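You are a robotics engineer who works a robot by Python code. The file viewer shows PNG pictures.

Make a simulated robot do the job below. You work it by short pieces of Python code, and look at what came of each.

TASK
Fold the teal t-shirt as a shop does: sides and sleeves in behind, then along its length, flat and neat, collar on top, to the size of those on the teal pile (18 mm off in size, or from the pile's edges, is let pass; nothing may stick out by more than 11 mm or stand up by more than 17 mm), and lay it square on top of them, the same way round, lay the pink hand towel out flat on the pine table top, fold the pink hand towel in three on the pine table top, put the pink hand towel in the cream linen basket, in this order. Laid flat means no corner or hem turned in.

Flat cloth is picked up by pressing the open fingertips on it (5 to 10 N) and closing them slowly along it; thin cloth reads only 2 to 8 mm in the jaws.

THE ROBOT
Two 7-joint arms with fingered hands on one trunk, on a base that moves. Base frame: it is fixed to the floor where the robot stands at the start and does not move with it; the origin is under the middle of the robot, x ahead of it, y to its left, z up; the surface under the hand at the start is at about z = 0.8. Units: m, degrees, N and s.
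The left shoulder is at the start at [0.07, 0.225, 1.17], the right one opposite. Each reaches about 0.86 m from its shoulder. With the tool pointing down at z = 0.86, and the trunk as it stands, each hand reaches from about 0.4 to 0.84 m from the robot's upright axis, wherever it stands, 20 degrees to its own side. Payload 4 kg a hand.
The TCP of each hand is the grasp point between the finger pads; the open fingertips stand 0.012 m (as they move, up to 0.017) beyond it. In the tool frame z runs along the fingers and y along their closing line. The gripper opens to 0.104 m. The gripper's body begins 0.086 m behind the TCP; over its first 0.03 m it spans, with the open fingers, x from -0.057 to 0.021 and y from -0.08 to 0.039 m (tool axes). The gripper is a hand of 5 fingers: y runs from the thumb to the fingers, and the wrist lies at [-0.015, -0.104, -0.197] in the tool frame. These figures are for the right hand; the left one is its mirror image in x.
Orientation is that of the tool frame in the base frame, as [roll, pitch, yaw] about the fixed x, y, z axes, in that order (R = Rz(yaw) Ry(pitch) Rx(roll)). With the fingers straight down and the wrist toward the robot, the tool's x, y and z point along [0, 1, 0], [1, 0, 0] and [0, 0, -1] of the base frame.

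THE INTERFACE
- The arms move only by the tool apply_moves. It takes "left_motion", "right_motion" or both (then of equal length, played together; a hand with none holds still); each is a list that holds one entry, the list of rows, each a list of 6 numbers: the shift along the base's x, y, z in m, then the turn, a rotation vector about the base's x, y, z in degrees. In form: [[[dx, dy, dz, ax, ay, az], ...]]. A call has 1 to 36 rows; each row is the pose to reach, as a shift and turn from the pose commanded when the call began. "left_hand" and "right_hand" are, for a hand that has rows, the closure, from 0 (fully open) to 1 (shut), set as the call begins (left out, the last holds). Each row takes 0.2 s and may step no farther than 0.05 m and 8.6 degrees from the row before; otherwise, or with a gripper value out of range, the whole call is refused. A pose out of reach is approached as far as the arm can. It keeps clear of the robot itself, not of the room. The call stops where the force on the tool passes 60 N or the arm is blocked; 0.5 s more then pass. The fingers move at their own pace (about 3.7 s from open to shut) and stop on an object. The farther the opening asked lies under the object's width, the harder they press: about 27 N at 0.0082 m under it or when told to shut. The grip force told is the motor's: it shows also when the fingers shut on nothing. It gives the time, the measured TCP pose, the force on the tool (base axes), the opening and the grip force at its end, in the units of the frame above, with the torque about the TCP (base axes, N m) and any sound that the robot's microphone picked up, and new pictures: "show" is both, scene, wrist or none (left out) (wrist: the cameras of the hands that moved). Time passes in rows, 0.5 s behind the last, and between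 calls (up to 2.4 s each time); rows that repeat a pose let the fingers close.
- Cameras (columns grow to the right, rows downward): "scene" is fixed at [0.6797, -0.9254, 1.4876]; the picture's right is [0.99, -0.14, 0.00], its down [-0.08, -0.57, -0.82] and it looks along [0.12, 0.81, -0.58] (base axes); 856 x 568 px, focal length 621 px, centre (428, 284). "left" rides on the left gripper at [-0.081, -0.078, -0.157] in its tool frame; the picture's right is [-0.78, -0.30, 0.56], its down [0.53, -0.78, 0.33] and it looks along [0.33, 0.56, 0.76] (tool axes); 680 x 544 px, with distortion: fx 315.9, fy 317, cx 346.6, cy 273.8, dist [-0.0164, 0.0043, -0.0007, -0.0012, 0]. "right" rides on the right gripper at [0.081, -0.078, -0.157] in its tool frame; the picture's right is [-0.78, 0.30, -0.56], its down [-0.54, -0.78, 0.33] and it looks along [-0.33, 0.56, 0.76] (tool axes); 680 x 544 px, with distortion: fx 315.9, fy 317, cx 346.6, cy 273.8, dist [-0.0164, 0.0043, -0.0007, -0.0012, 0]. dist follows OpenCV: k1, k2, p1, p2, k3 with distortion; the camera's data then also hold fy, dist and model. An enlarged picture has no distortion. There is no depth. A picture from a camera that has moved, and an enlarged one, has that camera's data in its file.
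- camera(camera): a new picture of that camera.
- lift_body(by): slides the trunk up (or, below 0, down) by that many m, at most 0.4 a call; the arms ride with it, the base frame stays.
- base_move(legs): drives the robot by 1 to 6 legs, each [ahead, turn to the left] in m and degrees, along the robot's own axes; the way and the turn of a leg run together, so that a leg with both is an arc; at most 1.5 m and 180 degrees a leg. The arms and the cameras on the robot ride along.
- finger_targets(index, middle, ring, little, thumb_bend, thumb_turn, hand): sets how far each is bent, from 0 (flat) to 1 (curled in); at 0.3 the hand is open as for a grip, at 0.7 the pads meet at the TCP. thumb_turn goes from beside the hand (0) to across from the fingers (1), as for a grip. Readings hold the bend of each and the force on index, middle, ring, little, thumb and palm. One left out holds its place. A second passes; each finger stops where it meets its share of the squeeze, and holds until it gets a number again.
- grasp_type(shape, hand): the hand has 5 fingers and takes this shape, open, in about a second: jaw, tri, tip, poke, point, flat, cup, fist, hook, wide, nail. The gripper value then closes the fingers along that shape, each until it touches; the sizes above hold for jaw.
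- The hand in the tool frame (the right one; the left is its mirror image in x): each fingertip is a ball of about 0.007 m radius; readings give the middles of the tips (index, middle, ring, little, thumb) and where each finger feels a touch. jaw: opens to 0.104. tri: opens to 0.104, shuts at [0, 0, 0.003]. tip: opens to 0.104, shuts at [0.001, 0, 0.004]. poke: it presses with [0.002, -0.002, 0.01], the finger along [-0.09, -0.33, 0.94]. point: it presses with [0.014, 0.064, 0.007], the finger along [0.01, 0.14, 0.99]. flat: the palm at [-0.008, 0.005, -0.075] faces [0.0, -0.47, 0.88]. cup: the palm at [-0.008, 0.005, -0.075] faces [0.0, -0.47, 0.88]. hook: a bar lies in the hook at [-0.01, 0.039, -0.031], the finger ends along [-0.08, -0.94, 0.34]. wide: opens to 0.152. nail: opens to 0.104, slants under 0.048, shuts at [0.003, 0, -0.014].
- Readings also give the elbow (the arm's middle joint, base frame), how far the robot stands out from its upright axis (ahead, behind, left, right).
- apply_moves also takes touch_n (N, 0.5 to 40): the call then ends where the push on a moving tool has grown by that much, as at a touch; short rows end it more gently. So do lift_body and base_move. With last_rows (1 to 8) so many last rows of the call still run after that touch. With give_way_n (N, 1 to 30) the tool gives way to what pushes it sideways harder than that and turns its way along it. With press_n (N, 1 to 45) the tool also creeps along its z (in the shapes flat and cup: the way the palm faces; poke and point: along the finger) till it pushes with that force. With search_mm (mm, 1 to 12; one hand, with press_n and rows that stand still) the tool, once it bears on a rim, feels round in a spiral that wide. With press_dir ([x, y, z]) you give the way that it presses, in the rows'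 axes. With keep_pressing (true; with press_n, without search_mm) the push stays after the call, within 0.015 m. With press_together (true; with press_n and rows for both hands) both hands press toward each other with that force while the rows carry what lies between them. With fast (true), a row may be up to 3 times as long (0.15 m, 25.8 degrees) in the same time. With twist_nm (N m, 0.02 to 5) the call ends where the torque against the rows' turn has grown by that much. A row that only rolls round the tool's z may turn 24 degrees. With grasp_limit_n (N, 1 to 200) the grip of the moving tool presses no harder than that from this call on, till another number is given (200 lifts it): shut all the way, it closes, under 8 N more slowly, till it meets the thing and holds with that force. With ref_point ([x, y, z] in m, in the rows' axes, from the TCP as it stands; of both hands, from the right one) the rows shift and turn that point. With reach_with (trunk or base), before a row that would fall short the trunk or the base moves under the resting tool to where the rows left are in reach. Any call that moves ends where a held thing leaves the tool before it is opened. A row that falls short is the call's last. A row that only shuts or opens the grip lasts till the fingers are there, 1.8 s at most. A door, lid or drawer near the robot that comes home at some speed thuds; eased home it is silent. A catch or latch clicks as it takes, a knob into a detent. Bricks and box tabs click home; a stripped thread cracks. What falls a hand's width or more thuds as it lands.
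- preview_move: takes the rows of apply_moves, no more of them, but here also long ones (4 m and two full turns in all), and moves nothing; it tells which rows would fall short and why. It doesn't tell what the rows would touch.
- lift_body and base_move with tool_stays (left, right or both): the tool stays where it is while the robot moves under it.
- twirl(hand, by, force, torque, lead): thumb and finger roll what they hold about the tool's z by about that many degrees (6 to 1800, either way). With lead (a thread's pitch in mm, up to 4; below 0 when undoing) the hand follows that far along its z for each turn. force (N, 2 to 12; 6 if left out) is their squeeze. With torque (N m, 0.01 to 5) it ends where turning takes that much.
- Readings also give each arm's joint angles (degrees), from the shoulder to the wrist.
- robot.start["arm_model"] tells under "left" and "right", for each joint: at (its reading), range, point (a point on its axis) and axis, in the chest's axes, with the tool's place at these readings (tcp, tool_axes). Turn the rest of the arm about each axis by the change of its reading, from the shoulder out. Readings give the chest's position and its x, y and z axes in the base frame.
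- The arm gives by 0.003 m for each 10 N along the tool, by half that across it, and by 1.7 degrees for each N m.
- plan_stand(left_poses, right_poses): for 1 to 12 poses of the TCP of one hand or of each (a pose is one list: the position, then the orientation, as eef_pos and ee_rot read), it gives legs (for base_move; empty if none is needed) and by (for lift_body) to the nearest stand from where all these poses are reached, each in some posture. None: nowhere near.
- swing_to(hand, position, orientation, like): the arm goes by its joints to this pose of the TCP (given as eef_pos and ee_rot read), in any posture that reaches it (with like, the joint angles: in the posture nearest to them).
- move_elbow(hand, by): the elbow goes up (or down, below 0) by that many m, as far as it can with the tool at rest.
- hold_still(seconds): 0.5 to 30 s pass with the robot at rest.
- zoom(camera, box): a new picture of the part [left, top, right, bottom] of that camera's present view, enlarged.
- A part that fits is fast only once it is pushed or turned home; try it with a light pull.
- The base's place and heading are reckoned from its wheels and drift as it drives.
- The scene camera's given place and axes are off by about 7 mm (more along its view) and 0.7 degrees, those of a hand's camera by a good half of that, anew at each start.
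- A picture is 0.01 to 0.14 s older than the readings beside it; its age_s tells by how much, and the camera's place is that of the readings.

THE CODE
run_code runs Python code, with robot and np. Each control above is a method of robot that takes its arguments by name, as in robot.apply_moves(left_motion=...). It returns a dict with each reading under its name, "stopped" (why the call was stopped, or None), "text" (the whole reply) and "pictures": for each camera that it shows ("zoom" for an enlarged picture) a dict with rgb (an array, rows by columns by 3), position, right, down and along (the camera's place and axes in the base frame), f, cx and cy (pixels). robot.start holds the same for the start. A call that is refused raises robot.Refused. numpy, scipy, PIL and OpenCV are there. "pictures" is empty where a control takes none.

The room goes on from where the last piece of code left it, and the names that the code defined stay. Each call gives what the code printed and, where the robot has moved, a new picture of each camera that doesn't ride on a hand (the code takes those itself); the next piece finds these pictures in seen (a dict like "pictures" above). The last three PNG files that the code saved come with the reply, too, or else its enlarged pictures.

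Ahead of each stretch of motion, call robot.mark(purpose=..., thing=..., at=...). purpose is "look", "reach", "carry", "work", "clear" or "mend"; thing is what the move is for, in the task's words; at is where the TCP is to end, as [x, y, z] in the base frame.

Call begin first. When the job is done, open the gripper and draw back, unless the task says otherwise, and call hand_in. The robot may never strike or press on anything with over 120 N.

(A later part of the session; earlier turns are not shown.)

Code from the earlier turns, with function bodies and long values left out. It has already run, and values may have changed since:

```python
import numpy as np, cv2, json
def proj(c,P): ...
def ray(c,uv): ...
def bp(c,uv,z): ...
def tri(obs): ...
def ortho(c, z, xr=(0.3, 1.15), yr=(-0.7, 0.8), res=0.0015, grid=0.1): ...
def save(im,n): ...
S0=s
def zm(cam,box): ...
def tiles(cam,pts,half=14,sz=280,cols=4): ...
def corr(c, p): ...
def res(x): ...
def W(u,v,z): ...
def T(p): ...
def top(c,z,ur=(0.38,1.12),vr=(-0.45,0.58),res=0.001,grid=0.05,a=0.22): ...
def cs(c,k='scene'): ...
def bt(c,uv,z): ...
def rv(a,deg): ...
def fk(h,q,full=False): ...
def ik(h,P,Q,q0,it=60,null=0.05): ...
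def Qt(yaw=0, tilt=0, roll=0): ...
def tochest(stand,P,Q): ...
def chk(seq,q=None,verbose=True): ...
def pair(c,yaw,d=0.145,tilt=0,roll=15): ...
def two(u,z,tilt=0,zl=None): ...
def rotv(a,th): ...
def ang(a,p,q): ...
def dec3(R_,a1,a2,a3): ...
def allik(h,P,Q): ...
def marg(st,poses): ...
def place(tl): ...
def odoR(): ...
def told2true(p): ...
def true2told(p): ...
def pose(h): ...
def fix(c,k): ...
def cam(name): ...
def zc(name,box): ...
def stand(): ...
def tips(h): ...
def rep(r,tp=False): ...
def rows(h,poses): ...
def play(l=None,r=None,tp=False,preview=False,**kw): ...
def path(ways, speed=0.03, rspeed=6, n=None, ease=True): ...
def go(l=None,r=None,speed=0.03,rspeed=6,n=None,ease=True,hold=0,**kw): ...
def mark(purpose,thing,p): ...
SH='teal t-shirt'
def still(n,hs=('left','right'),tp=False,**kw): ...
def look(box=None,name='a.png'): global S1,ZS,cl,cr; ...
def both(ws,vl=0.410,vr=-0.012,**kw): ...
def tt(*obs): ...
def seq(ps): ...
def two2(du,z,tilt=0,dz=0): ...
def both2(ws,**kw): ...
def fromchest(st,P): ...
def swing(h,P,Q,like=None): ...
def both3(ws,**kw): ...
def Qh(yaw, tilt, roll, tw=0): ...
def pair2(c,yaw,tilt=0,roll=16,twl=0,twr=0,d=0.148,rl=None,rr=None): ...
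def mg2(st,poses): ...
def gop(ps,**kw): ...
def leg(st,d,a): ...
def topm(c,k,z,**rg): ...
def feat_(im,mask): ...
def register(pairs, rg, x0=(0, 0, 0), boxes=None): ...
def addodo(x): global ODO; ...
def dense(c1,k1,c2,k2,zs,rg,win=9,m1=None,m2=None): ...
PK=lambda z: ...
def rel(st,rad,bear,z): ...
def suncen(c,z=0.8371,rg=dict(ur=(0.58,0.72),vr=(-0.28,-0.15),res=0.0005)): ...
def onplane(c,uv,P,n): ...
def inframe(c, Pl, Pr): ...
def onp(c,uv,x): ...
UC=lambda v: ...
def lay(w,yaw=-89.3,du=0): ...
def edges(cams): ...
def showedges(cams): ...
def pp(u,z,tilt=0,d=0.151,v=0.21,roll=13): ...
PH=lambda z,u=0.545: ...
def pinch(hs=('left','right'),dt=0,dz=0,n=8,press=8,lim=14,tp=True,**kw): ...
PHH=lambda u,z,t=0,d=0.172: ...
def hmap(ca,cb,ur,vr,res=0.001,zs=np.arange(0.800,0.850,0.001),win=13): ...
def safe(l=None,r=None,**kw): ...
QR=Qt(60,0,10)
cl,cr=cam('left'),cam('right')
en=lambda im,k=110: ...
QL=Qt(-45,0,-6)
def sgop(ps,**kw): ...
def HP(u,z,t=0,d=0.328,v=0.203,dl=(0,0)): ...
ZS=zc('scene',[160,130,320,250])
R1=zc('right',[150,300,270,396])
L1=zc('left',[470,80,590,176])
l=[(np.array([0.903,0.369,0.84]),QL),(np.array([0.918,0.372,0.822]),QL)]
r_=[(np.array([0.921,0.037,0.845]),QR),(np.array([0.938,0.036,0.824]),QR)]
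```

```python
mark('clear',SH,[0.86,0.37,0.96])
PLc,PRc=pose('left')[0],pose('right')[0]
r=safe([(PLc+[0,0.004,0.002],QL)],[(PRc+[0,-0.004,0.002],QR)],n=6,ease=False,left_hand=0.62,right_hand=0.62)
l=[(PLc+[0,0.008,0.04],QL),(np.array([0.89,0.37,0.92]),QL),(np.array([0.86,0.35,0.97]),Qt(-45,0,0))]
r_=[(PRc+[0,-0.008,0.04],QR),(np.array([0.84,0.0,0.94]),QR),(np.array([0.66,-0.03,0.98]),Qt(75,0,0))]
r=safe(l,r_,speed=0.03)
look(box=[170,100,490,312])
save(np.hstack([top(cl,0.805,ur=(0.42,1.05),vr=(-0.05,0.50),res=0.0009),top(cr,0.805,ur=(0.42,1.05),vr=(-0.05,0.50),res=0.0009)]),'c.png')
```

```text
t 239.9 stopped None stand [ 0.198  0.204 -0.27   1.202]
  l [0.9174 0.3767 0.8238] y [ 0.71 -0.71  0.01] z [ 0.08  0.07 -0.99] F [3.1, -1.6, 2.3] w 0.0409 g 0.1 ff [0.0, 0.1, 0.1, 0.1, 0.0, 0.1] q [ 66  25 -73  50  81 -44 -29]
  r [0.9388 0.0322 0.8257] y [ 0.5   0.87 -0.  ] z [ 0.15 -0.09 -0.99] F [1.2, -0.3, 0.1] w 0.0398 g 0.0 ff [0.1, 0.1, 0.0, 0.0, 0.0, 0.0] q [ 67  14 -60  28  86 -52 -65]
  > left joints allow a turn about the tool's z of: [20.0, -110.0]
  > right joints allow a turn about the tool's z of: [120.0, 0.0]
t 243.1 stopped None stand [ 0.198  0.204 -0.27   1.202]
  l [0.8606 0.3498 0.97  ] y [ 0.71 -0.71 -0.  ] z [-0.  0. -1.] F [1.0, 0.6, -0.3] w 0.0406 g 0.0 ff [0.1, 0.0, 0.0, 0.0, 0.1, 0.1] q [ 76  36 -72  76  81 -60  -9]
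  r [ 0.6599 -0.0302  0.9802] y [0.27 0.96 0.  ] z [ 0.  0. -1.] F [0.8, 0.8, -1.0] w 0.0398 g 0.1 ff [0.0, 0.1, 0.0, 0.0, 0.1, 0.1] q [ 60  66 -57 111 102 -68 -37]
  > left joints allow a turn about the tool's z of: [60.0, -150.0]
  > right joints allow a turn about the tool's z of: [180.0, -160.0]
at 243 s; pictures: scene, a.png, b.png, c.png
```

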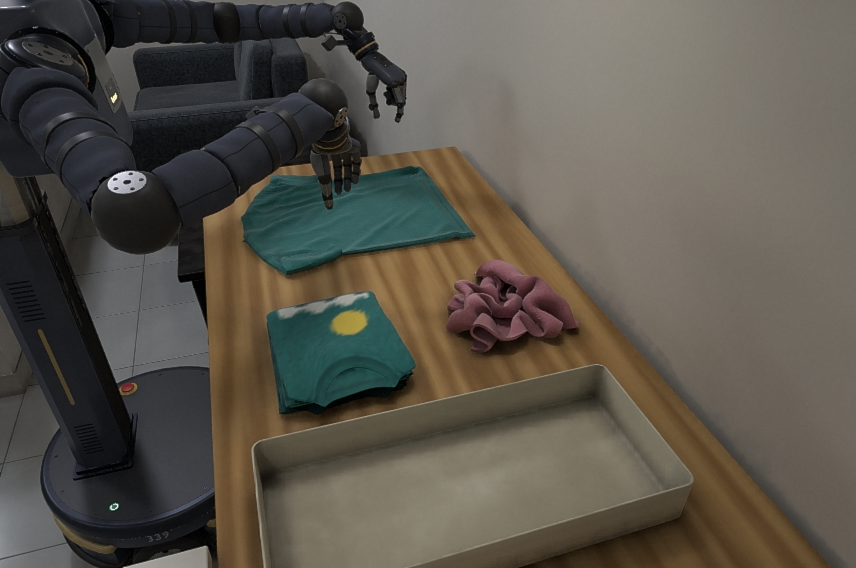

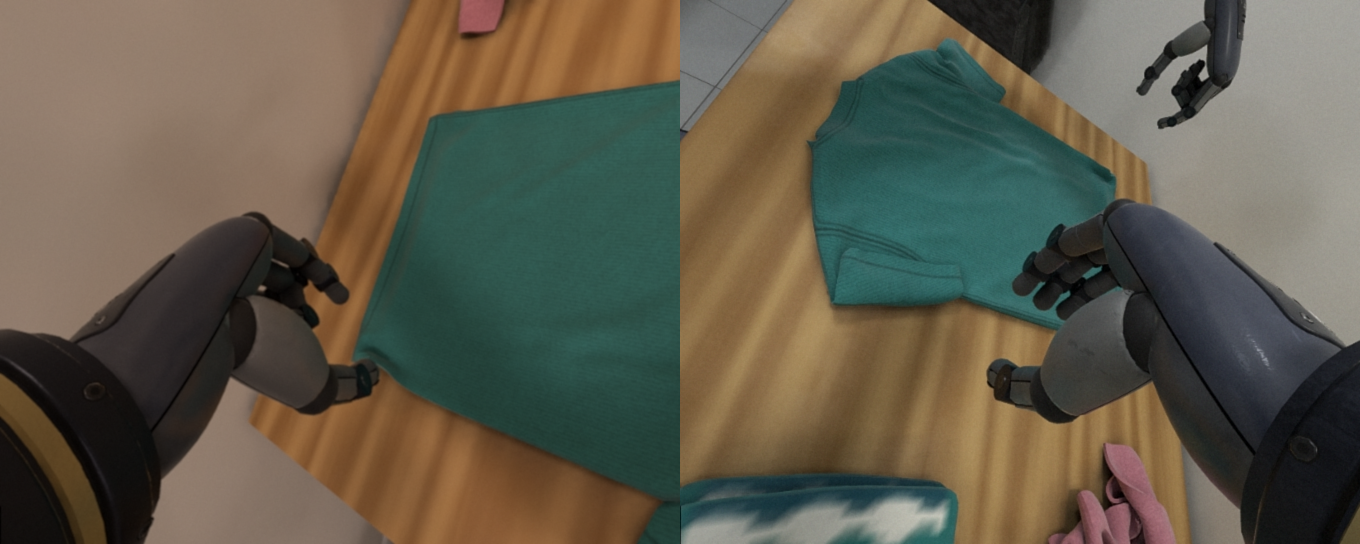

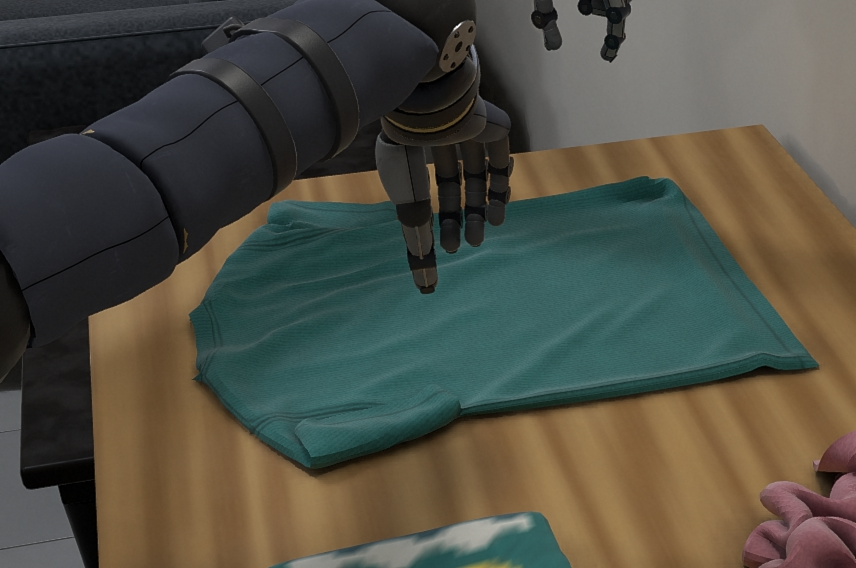

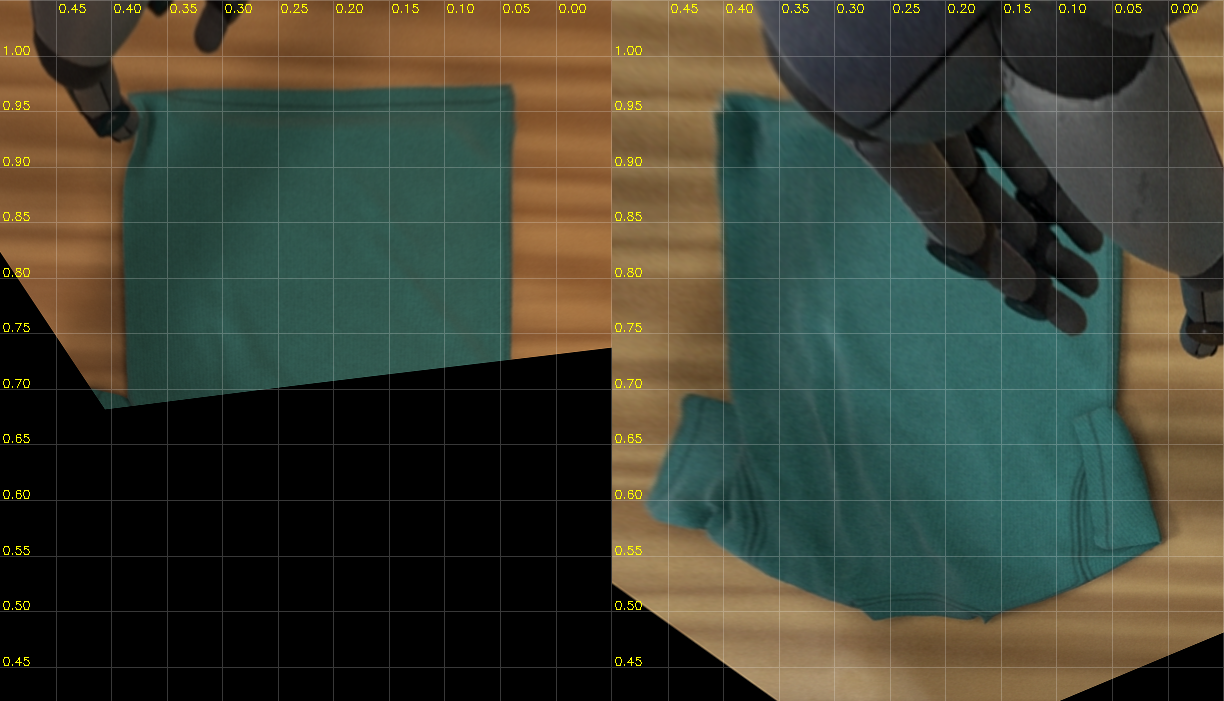

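```python
R1=zc('right',[100,50,260,178]); R2=zc('right',[110,190,300,342]); R3=zc('right',[200,20,350,140]); L1=zc('left',[335,310,455,406])
save(np.vstack([np.hstack([en(R1['rgb'])[:544],en(R2['rgb'])[:544]]),np.hstack([en(R3['rgb'])[:544],en(L1['rgb'])[:544]])]),'a.png')
Z1=zc('scene',[225,165,385,285]); save(en(Z1['rgb']),'b.png')
save(np.hstack([en(top(cs(S0),0.805,ur=(0.42,1.08),vr=(-0.1,0.55),res=0.001))[::-1,::-1].transpose(1,0,2)[::-1][:650,:650],en(top(ZS,0.805,ur=(0.42,1.07),vr=(-0.1,0.55),res=0.001))[:650,:650]]),'c.png')
```

```text
at 243 s; pictures: a.png, b.png, c.png
```

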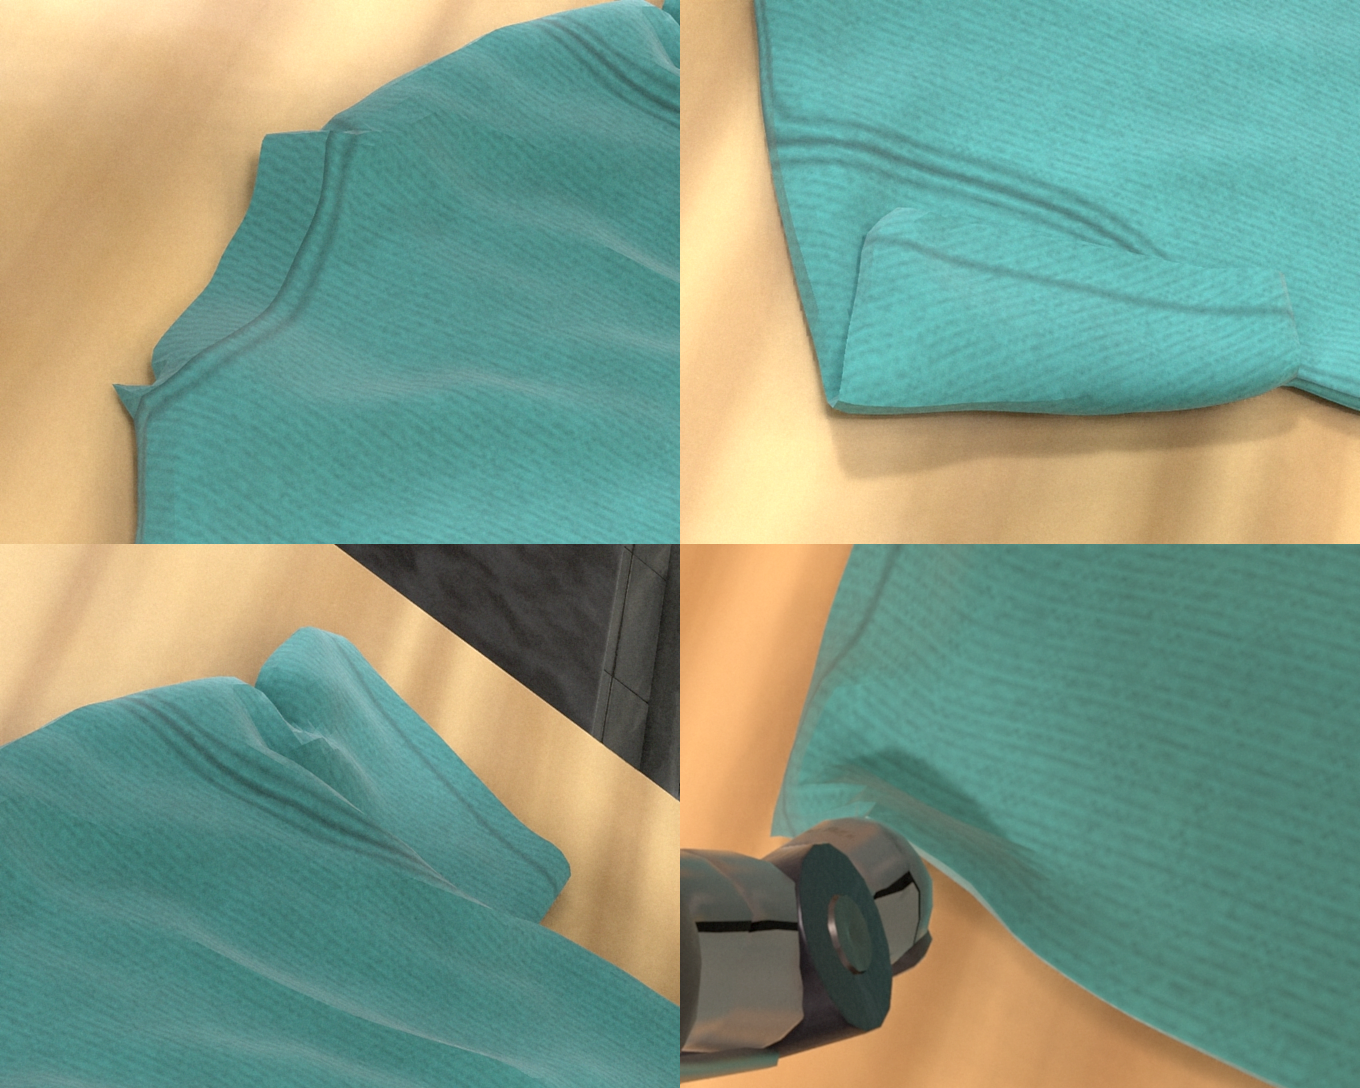

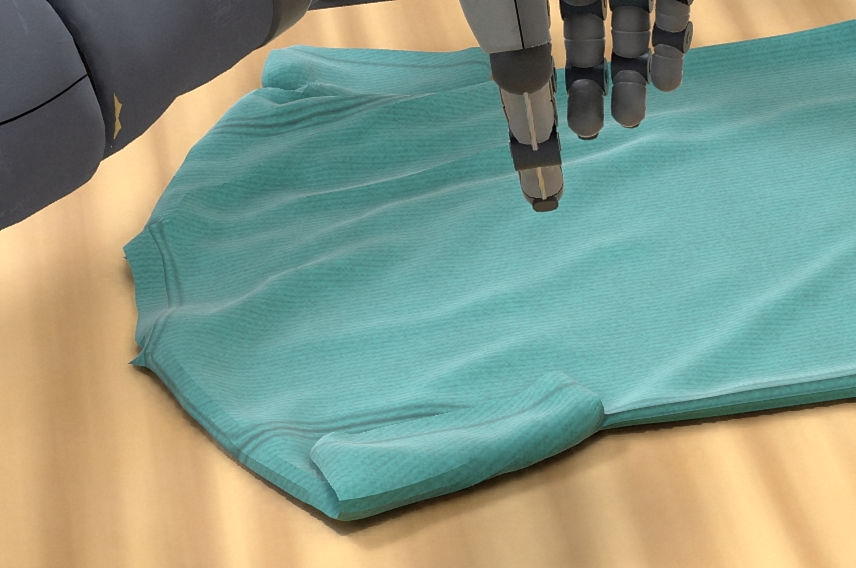

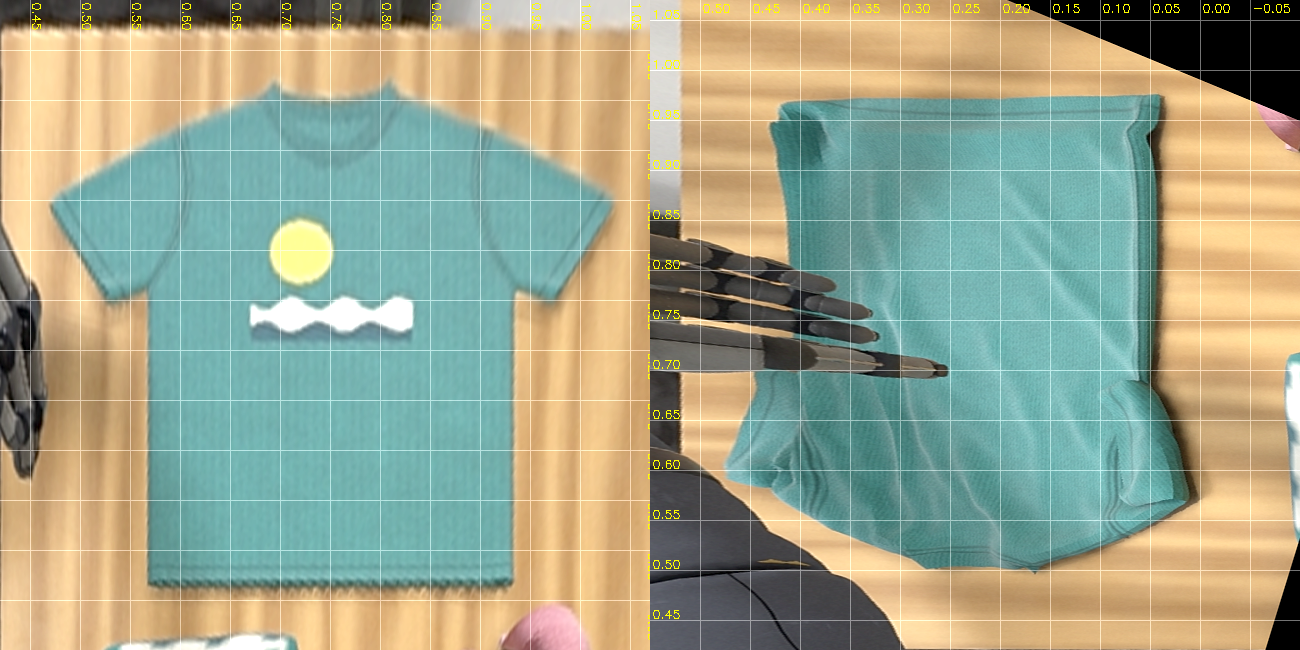

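```python
print('sleeve corner',tt((R2,(833-680,405)),(Z1,(340,519))))
print('armpit',tt((R2,(1298-680,380)),(Z1,(604,428))))
print('R tip collar',tt((R1,(113,384)),(Z1,(128,364))))
print('L collar',tt((R1,(263,136)),(Z1,(123,248))))
print('hem R',bt(cl,(429,118),0.804),bt(ZS,(819,367),0.803),' hem L',bt(L1,(773-680,835-544),0.804))
def RF(s,tl=0,tr=0):
    pass
st=stand()
for hd in (-20,-28,-35,-42):
    s=(st[0],st[1],hd,1.2)
    print(hd,[mg2(s,{'left':([0.952,v1,z],Qt(yl,t1,rl)),'right':([0.582,v2,z],Qt(90,t2,0))}) for yl,rl in ((-90,-10),(-75,-10)) for v1,v2,z,t1,t2 in ((0.047,0.017,0.814,1.5,4.5),(0.12,0.12,0.87,15,-15),(0.185,0.215,0.825,30,-30))])
```

```text
[0.5665 0.0044 0.811 ] [[15.1, 4.4], [-8.8, 1.0]]
sleeve corner [0.5664763  0.004399   0.81097815]
[0.6863 0.0493 0.8052] [[3.2, 0.2], [-2.0, 1.2]]
armpit [0.68630273 0.04926043 0.80515501]
[0.4934 0.16   0.8088] [[14.0, 11.5], [-7.9, -1.9]]
R tip collar [0.49336669 0.16003374 0.80883963]
[0.4991 0.2433 0.8224] [[11.3, 12.7], [-7.4, -2.4]]
L collar [0.49911649 0.24333242 0.82243397]
hem R [0.9749 0.041  0.804 ] [0.9765 0.0419 0.803 ]  hem L [0.9655 0.3864 0.804 ]
-20 [[-99, 49], [17, 39], [-99, 14], [-99, 49], [37, 39], [32, 14]]
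-28 [[7, 48], [34, 29], [20, 5], [26, 48], [49, 29], [43, 5]]
-35 [[27, 38], [43, 20], [30, -2], [38, 38], [56, 20], [50, -2]]
-42 [[38, 28], [50, 12], [37, -10], [48, 28], [62, 12], [54, -10]]
at 243 s; pictures: none, as the robot has not moved
```

```python
def FQ(yaw,tilt,roll,a): return rv([1,0,0],a)@Qt(yaw,tilt,roll)   # a<0: wrist leads toward +v
print(np.round(FQ(90,0,0,-30)[:,2],2))
for hd in (-20,-24,-28):
  for cz in (1.15,1.2):
    s=(st[0],st[1],hd,cz)
    print(hd,cz,'L',[(yl,min(mg2(s,{'left':([0.952,v1,z],FQ(yl,1.5,-10,a)),'right':([0.582,0.1,0.85],Qt(90))})[0] for v1,z,a in ((0.047,0.814,0),(0.12,0.87,-12),(0.185,0.825,-25)))) for yl in (-80,-70,-60)],
      'R',[(yr,ro,min(mg2(s,{'left':([0.9,0.1,0.85],Qt(-60)),'right':([0.582,v2,z],FQ(yr,4,ro,a))})[1] for v2,z,a in ((0.017,0.814,0),(0.12,0.87,-12),(0.215,0.825,-25)))) for yr in (80,90,100) for ro in (0,-8)])
```

```text
[ 0.   -0.5  -0.87]
-20 1.15 L [(-80, 5), (-70, 18), (-60, 25)] R [(80, 0, 21), (80, -8, 21), (90, 0, 20), (90, -8, 19), (100, 0, 18), (100, -8, 16)]
-20 1.2 L [(-80, -99), (-70, 3), (-60, 15)] R [(80, 0, 22), (80, -8, 21), (90, 0, 20), (90, -8, 18), (100, 0, 18), (100, -8, 15)]
-24 1.15 L [(-80, 20), (-70, 28), (-60, 34)] R [(80, 0, 17), (80, -8, 16), (90, 0, 16), (90, -8, 14), (100, 0, 13), (100, -8, 11)]
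-24 1.2 L [(-80, 8), (-70, 19), (-60, 26)] R [(80, 0, 17), (80, -8, 16), (90, 0, 16), (90, -8, 13), (100, 0, 13), (100, -8, 10)]
-28 1.15 L [(-80, 30), (-70, 36), (-60, 41)] R [(80, 0, 13), (80, -8, 12), (90, 0, 11), (90, -8, 9), (100, 0, 9), (100, -8, 5)]
-28 1.2 L [(-80, 21), (-70, 29), (-60, 34)] R [(80, 0, 13), (80, -8, 11), (90, 0, 11), (90, -8, 9), (100, 0, 8), (100, -8, 5)]
at 243 s; pictures: none, as the robot has not moved
```

```python
mark('reach',SH,[0.952,0.05,0.86])
r=rep(robot.grasp_type(shape='jaw',hand='left'))
r=rep(robot.base_move(legs=[[0,-25]],tool_stays='right'))
QL=FQ(-70,1.5,-10,0); QR=FQ(92,4.5,0,0)
PL=np.array([0.955,0.047,0.814]); PR=np.array([0.584,0.014,0.815])
r=safe([(PL+[-0.02,0,0.08],QL),(PL+[0,0,0.04],QL)],[(PR+[0.01,-0.005,0.08],QR),(PR+[0,0,0.04],QR)],speed=0.025,left_hand=0.64,right_hand=0.64,hold=1,tp=True)
look(box=[200,130,520,342])
save(np.hstack([top(cl,0.804,ur=(0.85,1.05),vr=(-0.05,0.15),res=0.0004,grid=0.02),top(cr,0.81,ur=(0.5,0.7),vr=(-0.07,0.13),res=0.0004,grid=0.02)]),'c.png')
```

```text
t 244.0 stopped None stand [ 0.198  0.204 -0.27   1.202]
  l [0.86   0.3498 0.9702] y [ 0.71 -0.71 -0.  ] z [ 0.  0. -1.] F [1.9, 0.3, -0.2] w 0.0955 g 0.1 ff [0.0, 0.0, 0.0, 0.0, 0.0, 0.0] q [ 76  36 -72  76  81 -60  -9]
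  r [ 0.6601 -0.0299  0.9799] y [0.26 0.97 0.  ] z [ 0.  0. -1.] F [0.4, 0.6, -1.1] w 0.0398 g 0.1 ff [0.0, 0.1, 0.0, 0.0, 0.0, 0.0] q [ 60  66 -57 111 102 -68 -38]
t 248.3 stopped None stand [  0.197   0.204 -25.47    1.203]
  l [0.8605 0.0554 0.9704] y [ 0.34 -0.94 -0.  ] z [ 0.  0. -1.] F [1.0, -3.5, 3.2] w 0.103 g 0.1 ff [0.1, 0.0, 0.0, 0.1, 0.0, 0.0] q [ 75  36 -71  76  81 -60  -9]
  r [ 0.6595 -0.0311  0.9799] y [0.26 0.97 0.  ] z [-0.  0. -1.] F [0.2, -0.4, -0.1] w 0.0398 g 0.0 ff [0.1, 0.0, 0.1, 0.1, 0.0, 0.1] q [ 71  26 -66  86  98 -77 -45]
t 250.6 stopped None stand [  0.197   0.204 -25.47    1.202]
  l [0.955  0.0476 0.8539] y [ 0.34 -0.94  0.03] z [ 0.17  0.03 -0.98] F [-0.1, -1.5, 1.9] w 0.0375 g 0.0 ff [0.0, 0.0, 0.0, 0.0, 0.1, 0.0] q [ 68  22 -70  44  80 -45 -34]
    tips [[0.9595, 0.0209, 0.8498], [0.9741, 0.0278, 0.8532], [0.9884, 0.0312, 0.8587], [1.0029, 0.0343, 0.8738], [0.9466, 0.0725, 0.8502]]
  r [0.5835 0.0146 0.8547] y [-0.04  1.    0.08] z [-0.    0.08 -1.  ] F [-0.2, 0.2, -0.7] w 0.0378 g 0.1 ff [0.0, 0.1, 0.0, 0.0, 0.1, 0.0] q [ 56  28 -71  92  97 -72 -64]
    tips [[0.5764, 0.0413, 0.8534], [0.5944, 0.0413, 0.853], [0.6099, 0.0412, 0.8566], [0.6253, 0.0434, 0.869], [0.5843, -0.0125, 0.8498]]
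  > left joints allow a turn about the tool's z of: [20.0, -110.0]
  > right joints allow a turn about the tool's z of: [140.0, -130.0]
Traceback (most recent call last):
  File "code113", line 8, in <module>
    save(np.hstack([top(cl,0.804,ur=(0.85,1.05),vr=(-0.05,0.15),res=0.0004,grid=0.02),top(cr,0.81,ur=(0.5,0.7),vr=(-0.07,0.13),res=0.0004,grid=0.02)]),'c.png')
         ~~~~~~~~~^^^^^^^^^^^^^^^^^^^^^^^^^^^^^^^^^^^^^^^^^^^^^^^^^^^^^^^^^^^^^^^^^^^^^^^^^^^^^^^^^^^^^^^^^^^^^^^^^^^^^^^^^^^^^^^^^^^^^^^^^^^^^^^^^^^^
ValueError: all the input array dimensions except for the concatenation axis must match exactly, but along dimension 0, the array at index 0 has size 501 and the array at index 1 has size 500
at 251 s; pictures: scene, a.png, b.png
```

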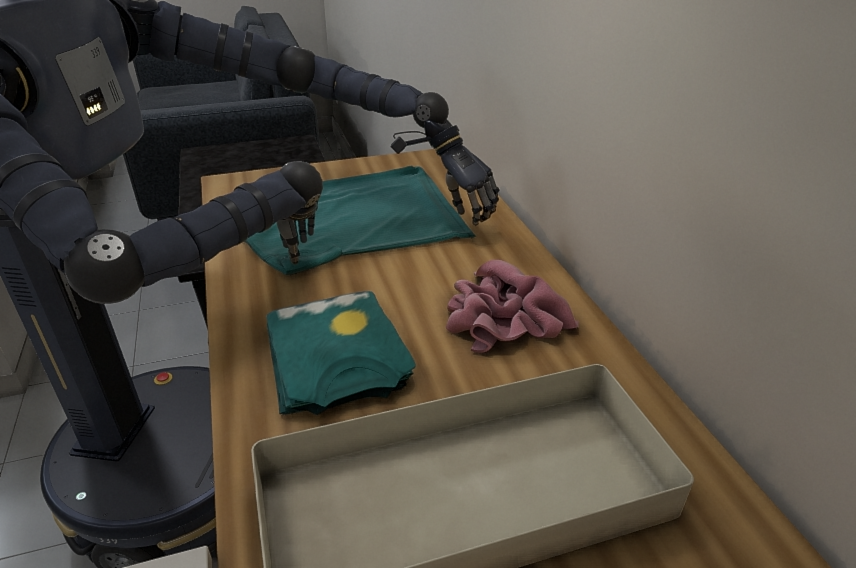

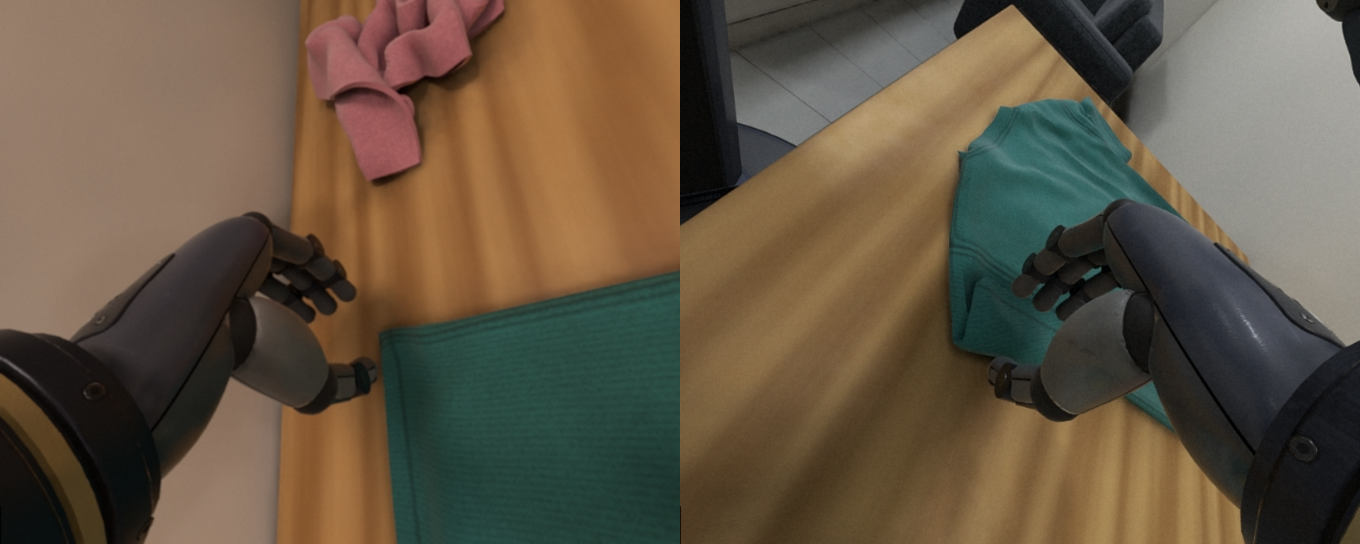

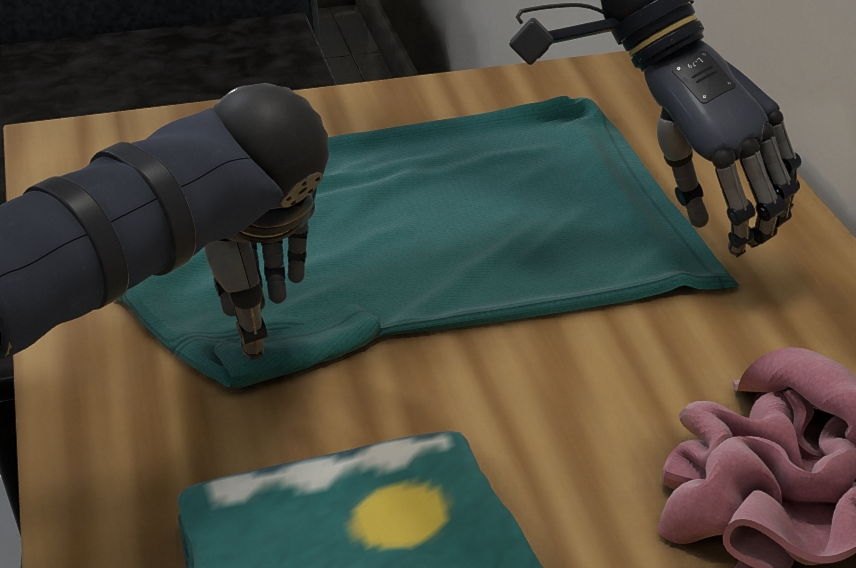

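```python
def hs_(ims):
    H=max(i.shape[0] for i in ims); return np.hstack([np.pad(i,((0,H-i.shape[0]),(0,0),(0,0))) for i in ims])
print('hem R',bt(cl,(380,331),0.804),'sleeve corner',bt(cr,(954-680,346),0.808),'collar tip',bt(cr,(959-680,151),0.808))
save(hs_([top(cl,0.804,ur=(0.85,1.05),vr=(-0.05,0.15),res=0.0004,grid=0.02),top(cr,0.81,ur=(0.5,0.7),vr=(-0.07,0.13),res=0.0004,grid=0.02)]),'c.png')
```

```text
hem R [0.9729 0.0377 0.804 ] sleeve corner [0.5643 0.0038 0.808 ] collar tip [0.4912 0.1603 0.808 ]
at 251 s; pictures: c.png
```

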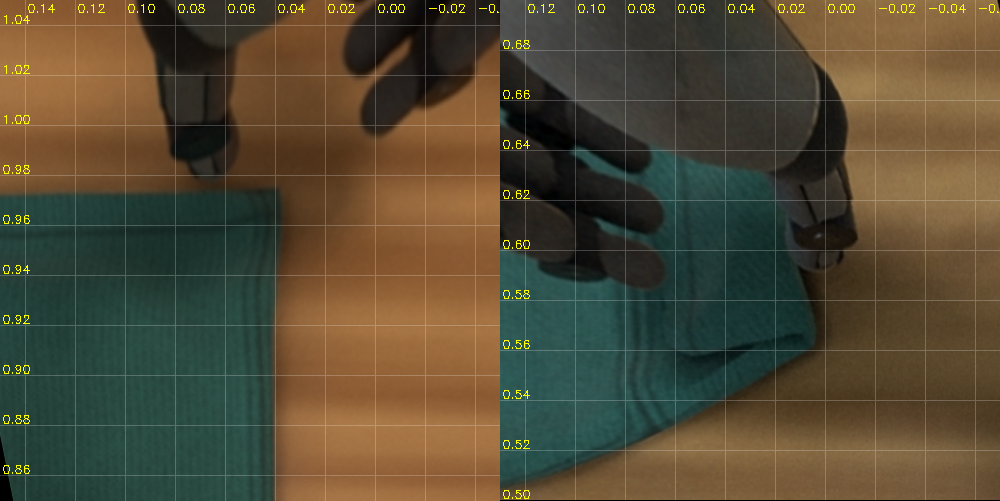

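```python
PL=np.array([0.955,0.044,0.8155]); PR=np.array([0.583,0.015,0.8165])
mark('reach',SH,PL)
r=safe([(PL,QL)],[(PR,QR)],speed=0.012)
r=still(2,press_n=6,tp=True)
r=pinch(n=8,press=6,lim=14)
L1=zc('left',[270,260,450,404]); R1=zc('right',[230,260,410,404]); save(np.hstack([en(L1['rgb']),en(R1['rgb'])]),'a.png')
ZS=zc('scene',[200,130,520,342]); save(ZS['rgb'],'b.png')
```

```text
t 252.2 stopped None stand [  0.197   0.204 -25.47    1.202]
  l [0.9552 0.0444 0.8156] y [ 0.34 -0.94  0.03] z [ 0.17  0.03 -0.98] F [1.0, 0.4, 3.7] w 0.0375 g 0.2 ff [0.0, 0.0, 0.0, 0.0, 0.0, 0.1] q [ 66  18 -68  36  81 -42 -40]
  r [0.5837 0.0148 0.8171] y [-0.04  1.    0.08] z [-0.    0.08 -1.  ] F [-0.4, 0.2, 0.0] w 0.0378 g 0.1 ff [0.0, 0.0, 0.0, 0.0, 0.0, 0.0] q [ 53  26 -72  89  95 -70 -68]
  > left joints allow a turn about the tool's z of: [10.0, 0.0]
  > right joints allow a turn about the tool's z of: [150.0, -130.0]
t 253.1 stopped None stand [  0.197   0.204 -25.47    1.202]
  l [0.9551 0.0442 0.8147] y [ 0.34 -0.94  0.03] z [ 0.17  0.03 -0.98] F [1.4, 0.0, 3.1] w 0.0375 g 0.1 ff [0.1, 0.0, 0.1, 0.0, 0.1, 0.1] q [ 65  18 -68  36  81 -42 -41]
    tips [[0.9596, 0.0175, 0.8106], [0.9742, 0.0244, 0.814], [0.9885, 0.0279, 0.8195], [1.003, 0.031, 0.8346], [0.9466, 0.0691, 0.811]]
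  r [0.5838 0.015  0.8141] y [-0.03  1.    0.08] z [-0.    0.08 -1.  ] F [0.4, -0.1, 4.0] w 0.0381 g 0.0 ff [0.0, 0.1, 0.1, 0.1, 3.7, 0.0] q [ 53  26 -72  88  95 -70 -68]
    tips [[0.5767, 0.0418, 0.8128], [0.5947, 0.0417, 0.8124], [0.6102, 0.0417, 0.816], [0.6256, 0.0438, 0.8285], [0.5845, -0.0121, 0.8092]]
  > left joints allow a turn about the tool's z of: [10.0, 0.0]
  > right joints allow a turn about the tool's z of: [150.0, -130.0]
t 256.6 stopped None stand [  0.197   0.204 -25.47    1.202]
  l [0.9556 0.0435 0.8132] y [ 0.34 -0.94  0.03] z [ 0.17  0.03 -0.98] F [2.2, 0.1, 6.2] w 0.0 g 13.8 ff [0.0, 0.0, 0.1, 0.0, 0.0, 0.0] q [ 65  17 -67  34  82 -41 -42]
    tips [[0.949, 0.0396, 0.8085], [0.9655, 0.0509, 0.8127], [0.9813, 0.0539, 0.8168], [0.9936, 0.0569, 0.8326], [0.9573, 0.0436, 0.8123]]
  r [0.5838 0.0164 0.8146] y [-0.04  1.    0.08] z [ 0.    0.08 -1.  ] F [0.4, 0.9, 5.8] w 0.0 g 14.1 ff [0.1, 0.1, 0.1, 0.1, 0.1, 0.0] q [ 52  26 -72  88  95 -69 -68]
    tips [[0.5788, 0.0201, 0.8108], [0.5947, 0.0213, 0.8104], [0.6118, 0.0184, 0.8138], [0.6269, 0.0183, 0.8268], [0.5859, 0.0063, 0.8091]]
  > left joints allow a turn about the tool's z of: [0.0, 0.0]
  > right joints allow a turn about the tool's z of: [150.0, -130.0]
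at 257 s; pictures: scene, a.png, b.png
```

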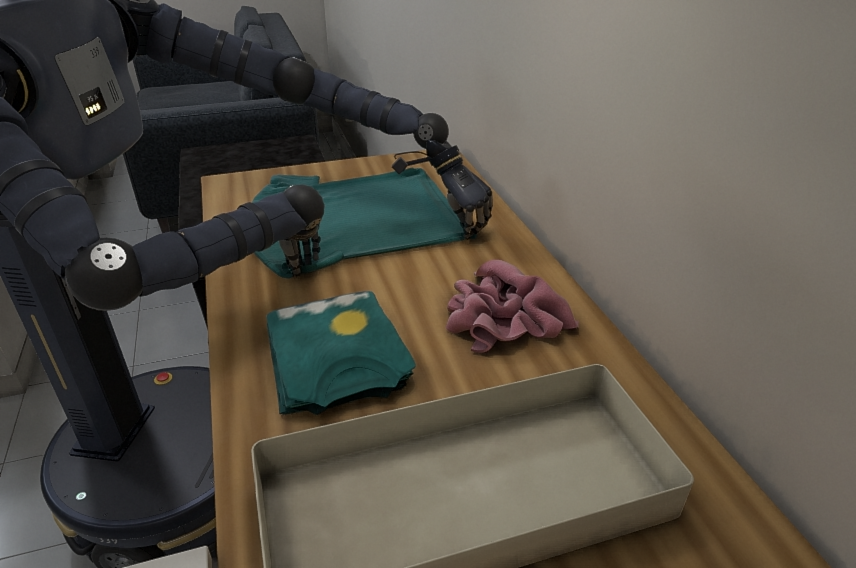

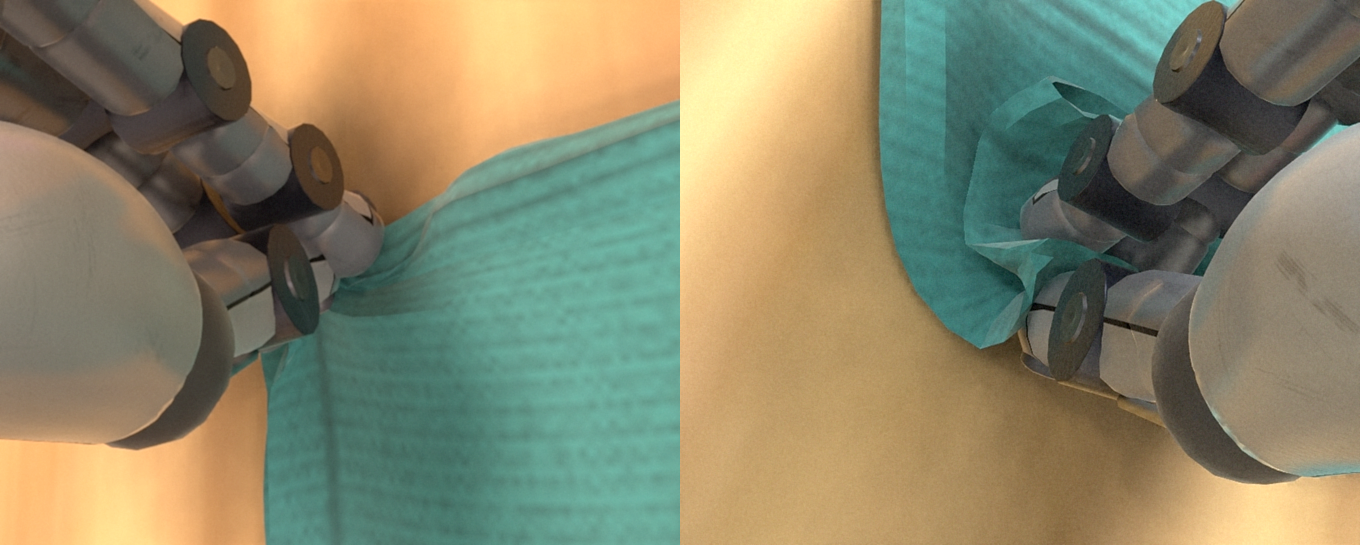

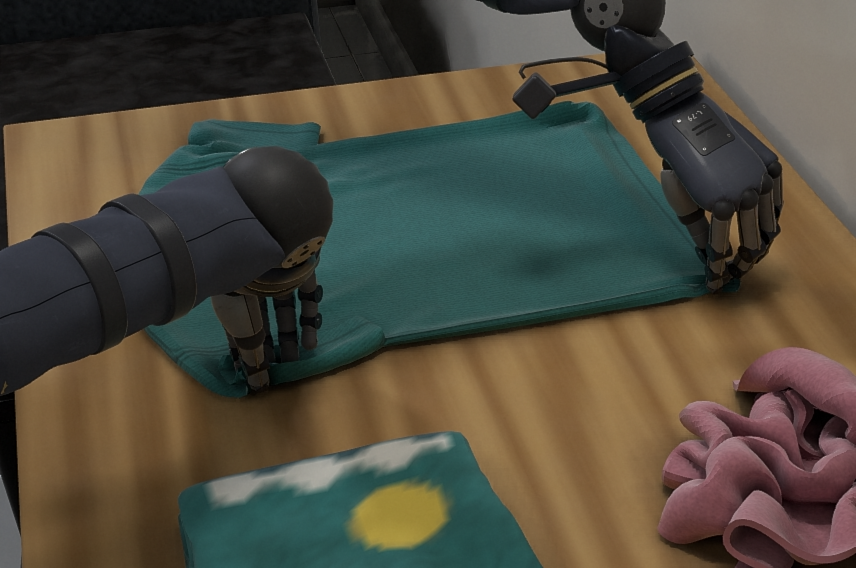

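```python
def arc(P0,P1,h,Qf,n=6,s1=1.0):
    o=[]
    for s in np.linspace(0,s1,n+1)[1:]:
        a=np.pi*s; f=(1-np.cos(a))/2*0.7+0.3*s
        P=np.array(P0)+(np.array(P1)-np.array(P0))*f; P[2]=P0[2]+(P1[2]-P0[2])*s+h*np.sin(a)
        o.append((P,Qf(s)))
    return o
PL0,PR0=pose('left')[0],pose('right')[0]
PL1=np.array([0.956,0.183,0.822]); PR1=np.array([0.582,0.212,0.824])
fl=lambda s: FQ(-70,1.5,-10,-25*s); fr=lambda s: FQ(92,4.5,0,-25*s)
mark('work',SH,PR1)
r=safe(arc(PL0,PL1,0.05,fl,s1=0.85),arc(PR0,PR1,0.07,fr,s1=0.85),speed=0.018)
look(box=[200,130,520,342])
save(hs_([top(cl,0.808,ur=(0.42,1.05),vr=(-0.05,0.45),res=0.0011),top(cr,0.808,ur=(0.42,1.05),vr=(-0.05,0.45),res=0.0011),top(ZS,0.808,ur=(0.42,1.05),vr=(-0.05,0.45),res=0.0011)]),'c.png')
```

```text
t 260.1 stopped None stand [  0.197   0.204 -25.47    1.203]
  l [0.9564 0.1725 0.8399] y [ 0.35 -0.87  0.36] z [ 0.17 -0.32 -0.93] F [2.3, -0.9, 0.7] w 0.0 g 2.9 ff [0.1, 0.1, 0.1, 0.0, 0.0, 0.0] q [ 48  41 -48  55 107 -41 -64]
  r [0.5819 0.1943 0.8508] y [-0.03  0.96 -0.29] z [-0.01 -0.29 -0.96] F [1.5, -0.9, -0.1] w 0.0 g 13.9 ff [0.1, 0.1, 0.1, 0.0, 0.0, 0.0] q [ 64  -4 -87  87  74 -76 -29]
  > left joints allow a turn about the tool's z of: [30.0, -10.0]
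  > right joints allow a turn about the tool's z of: [110.0, -40.0]
at 260 s; pictures: scene, a.png, b.png, c.png
```

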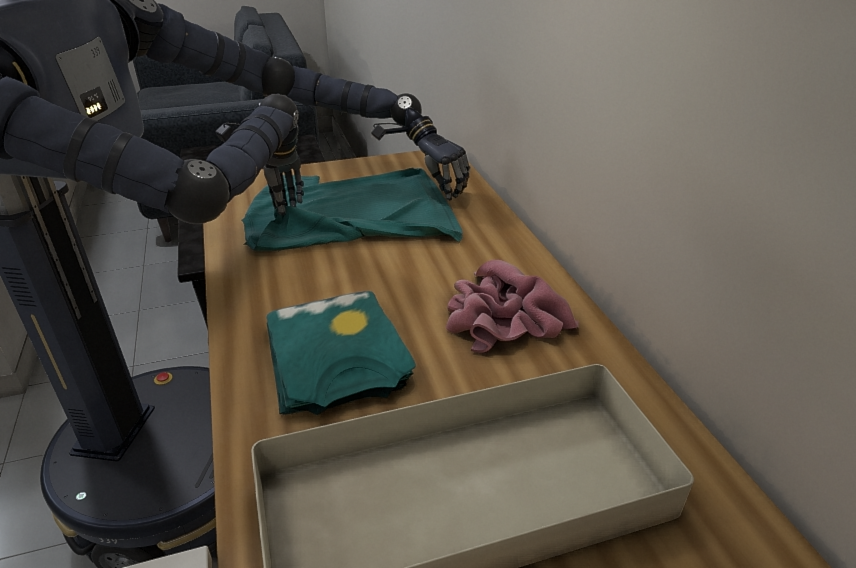

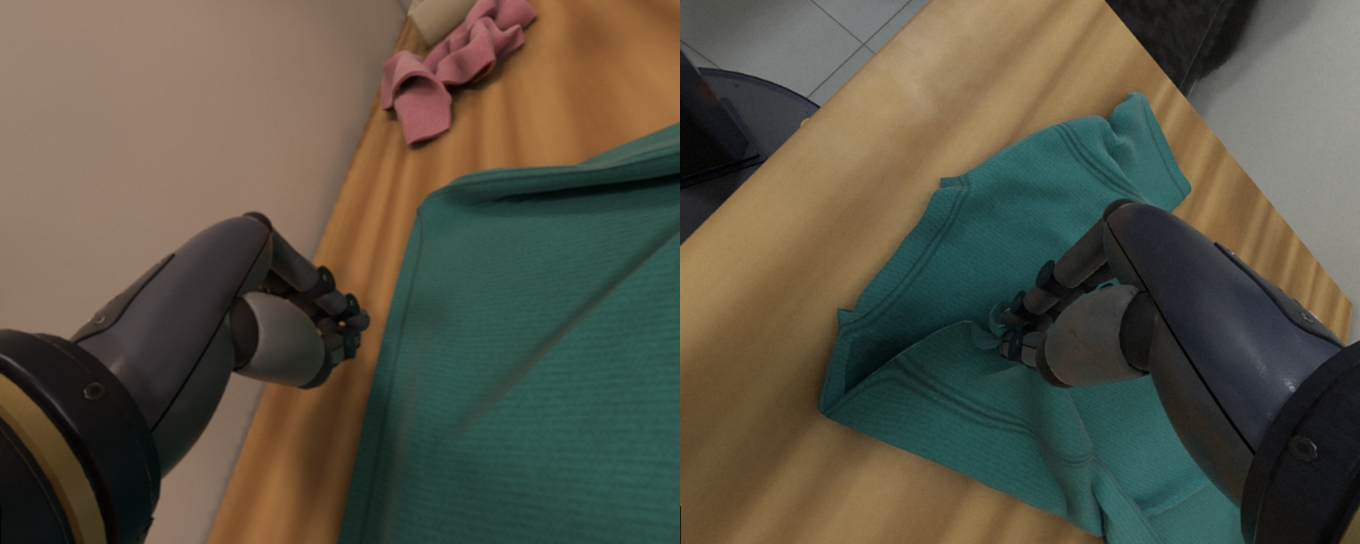

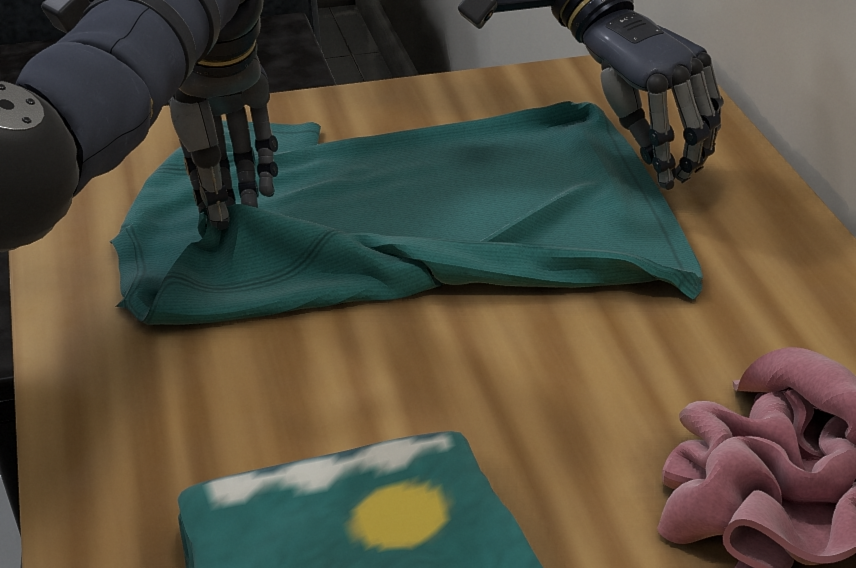

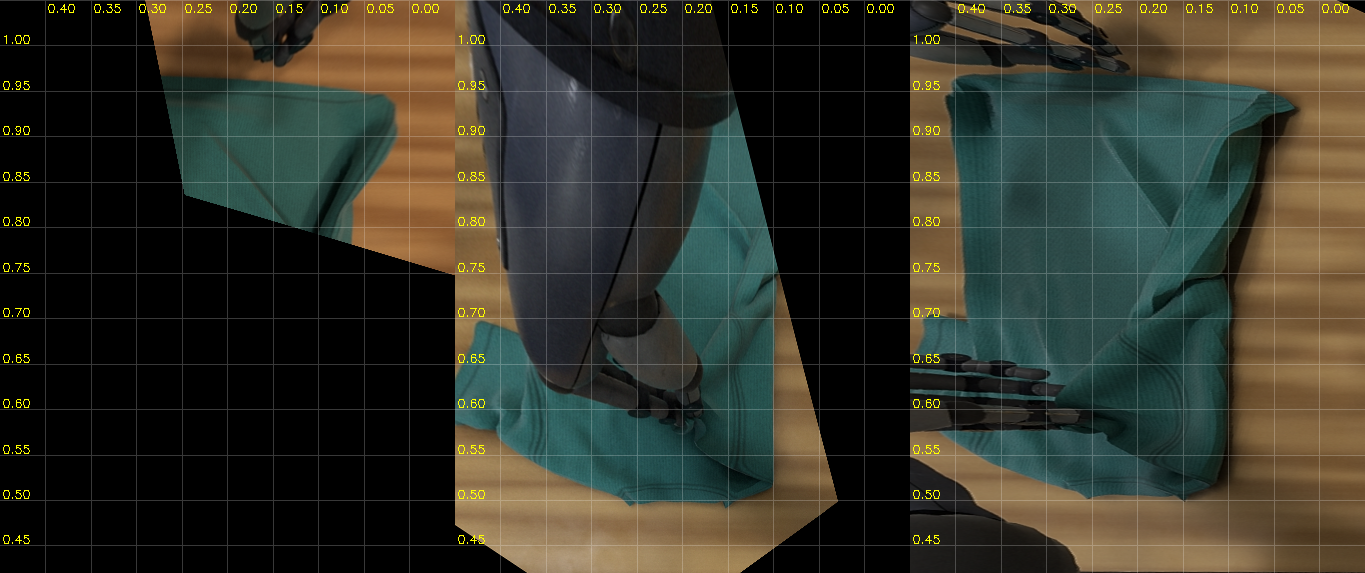

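```python
L1=zc('left',[390,120,600,288]); Z1=zc('scene',[410,205,490,258]); save(hs_([en(L1['rgb']),en(Z1['rgb'])]),'a.png')
save(hs_([en(top(c,0.815,ur=(0.80,1.0),vr=(-0.02,0.18),res=0.0004,grid=0.02)) for c in (L1,Z1)]),'b.png')
```

```text
at 260 s; pictures: a.png, b.png
```

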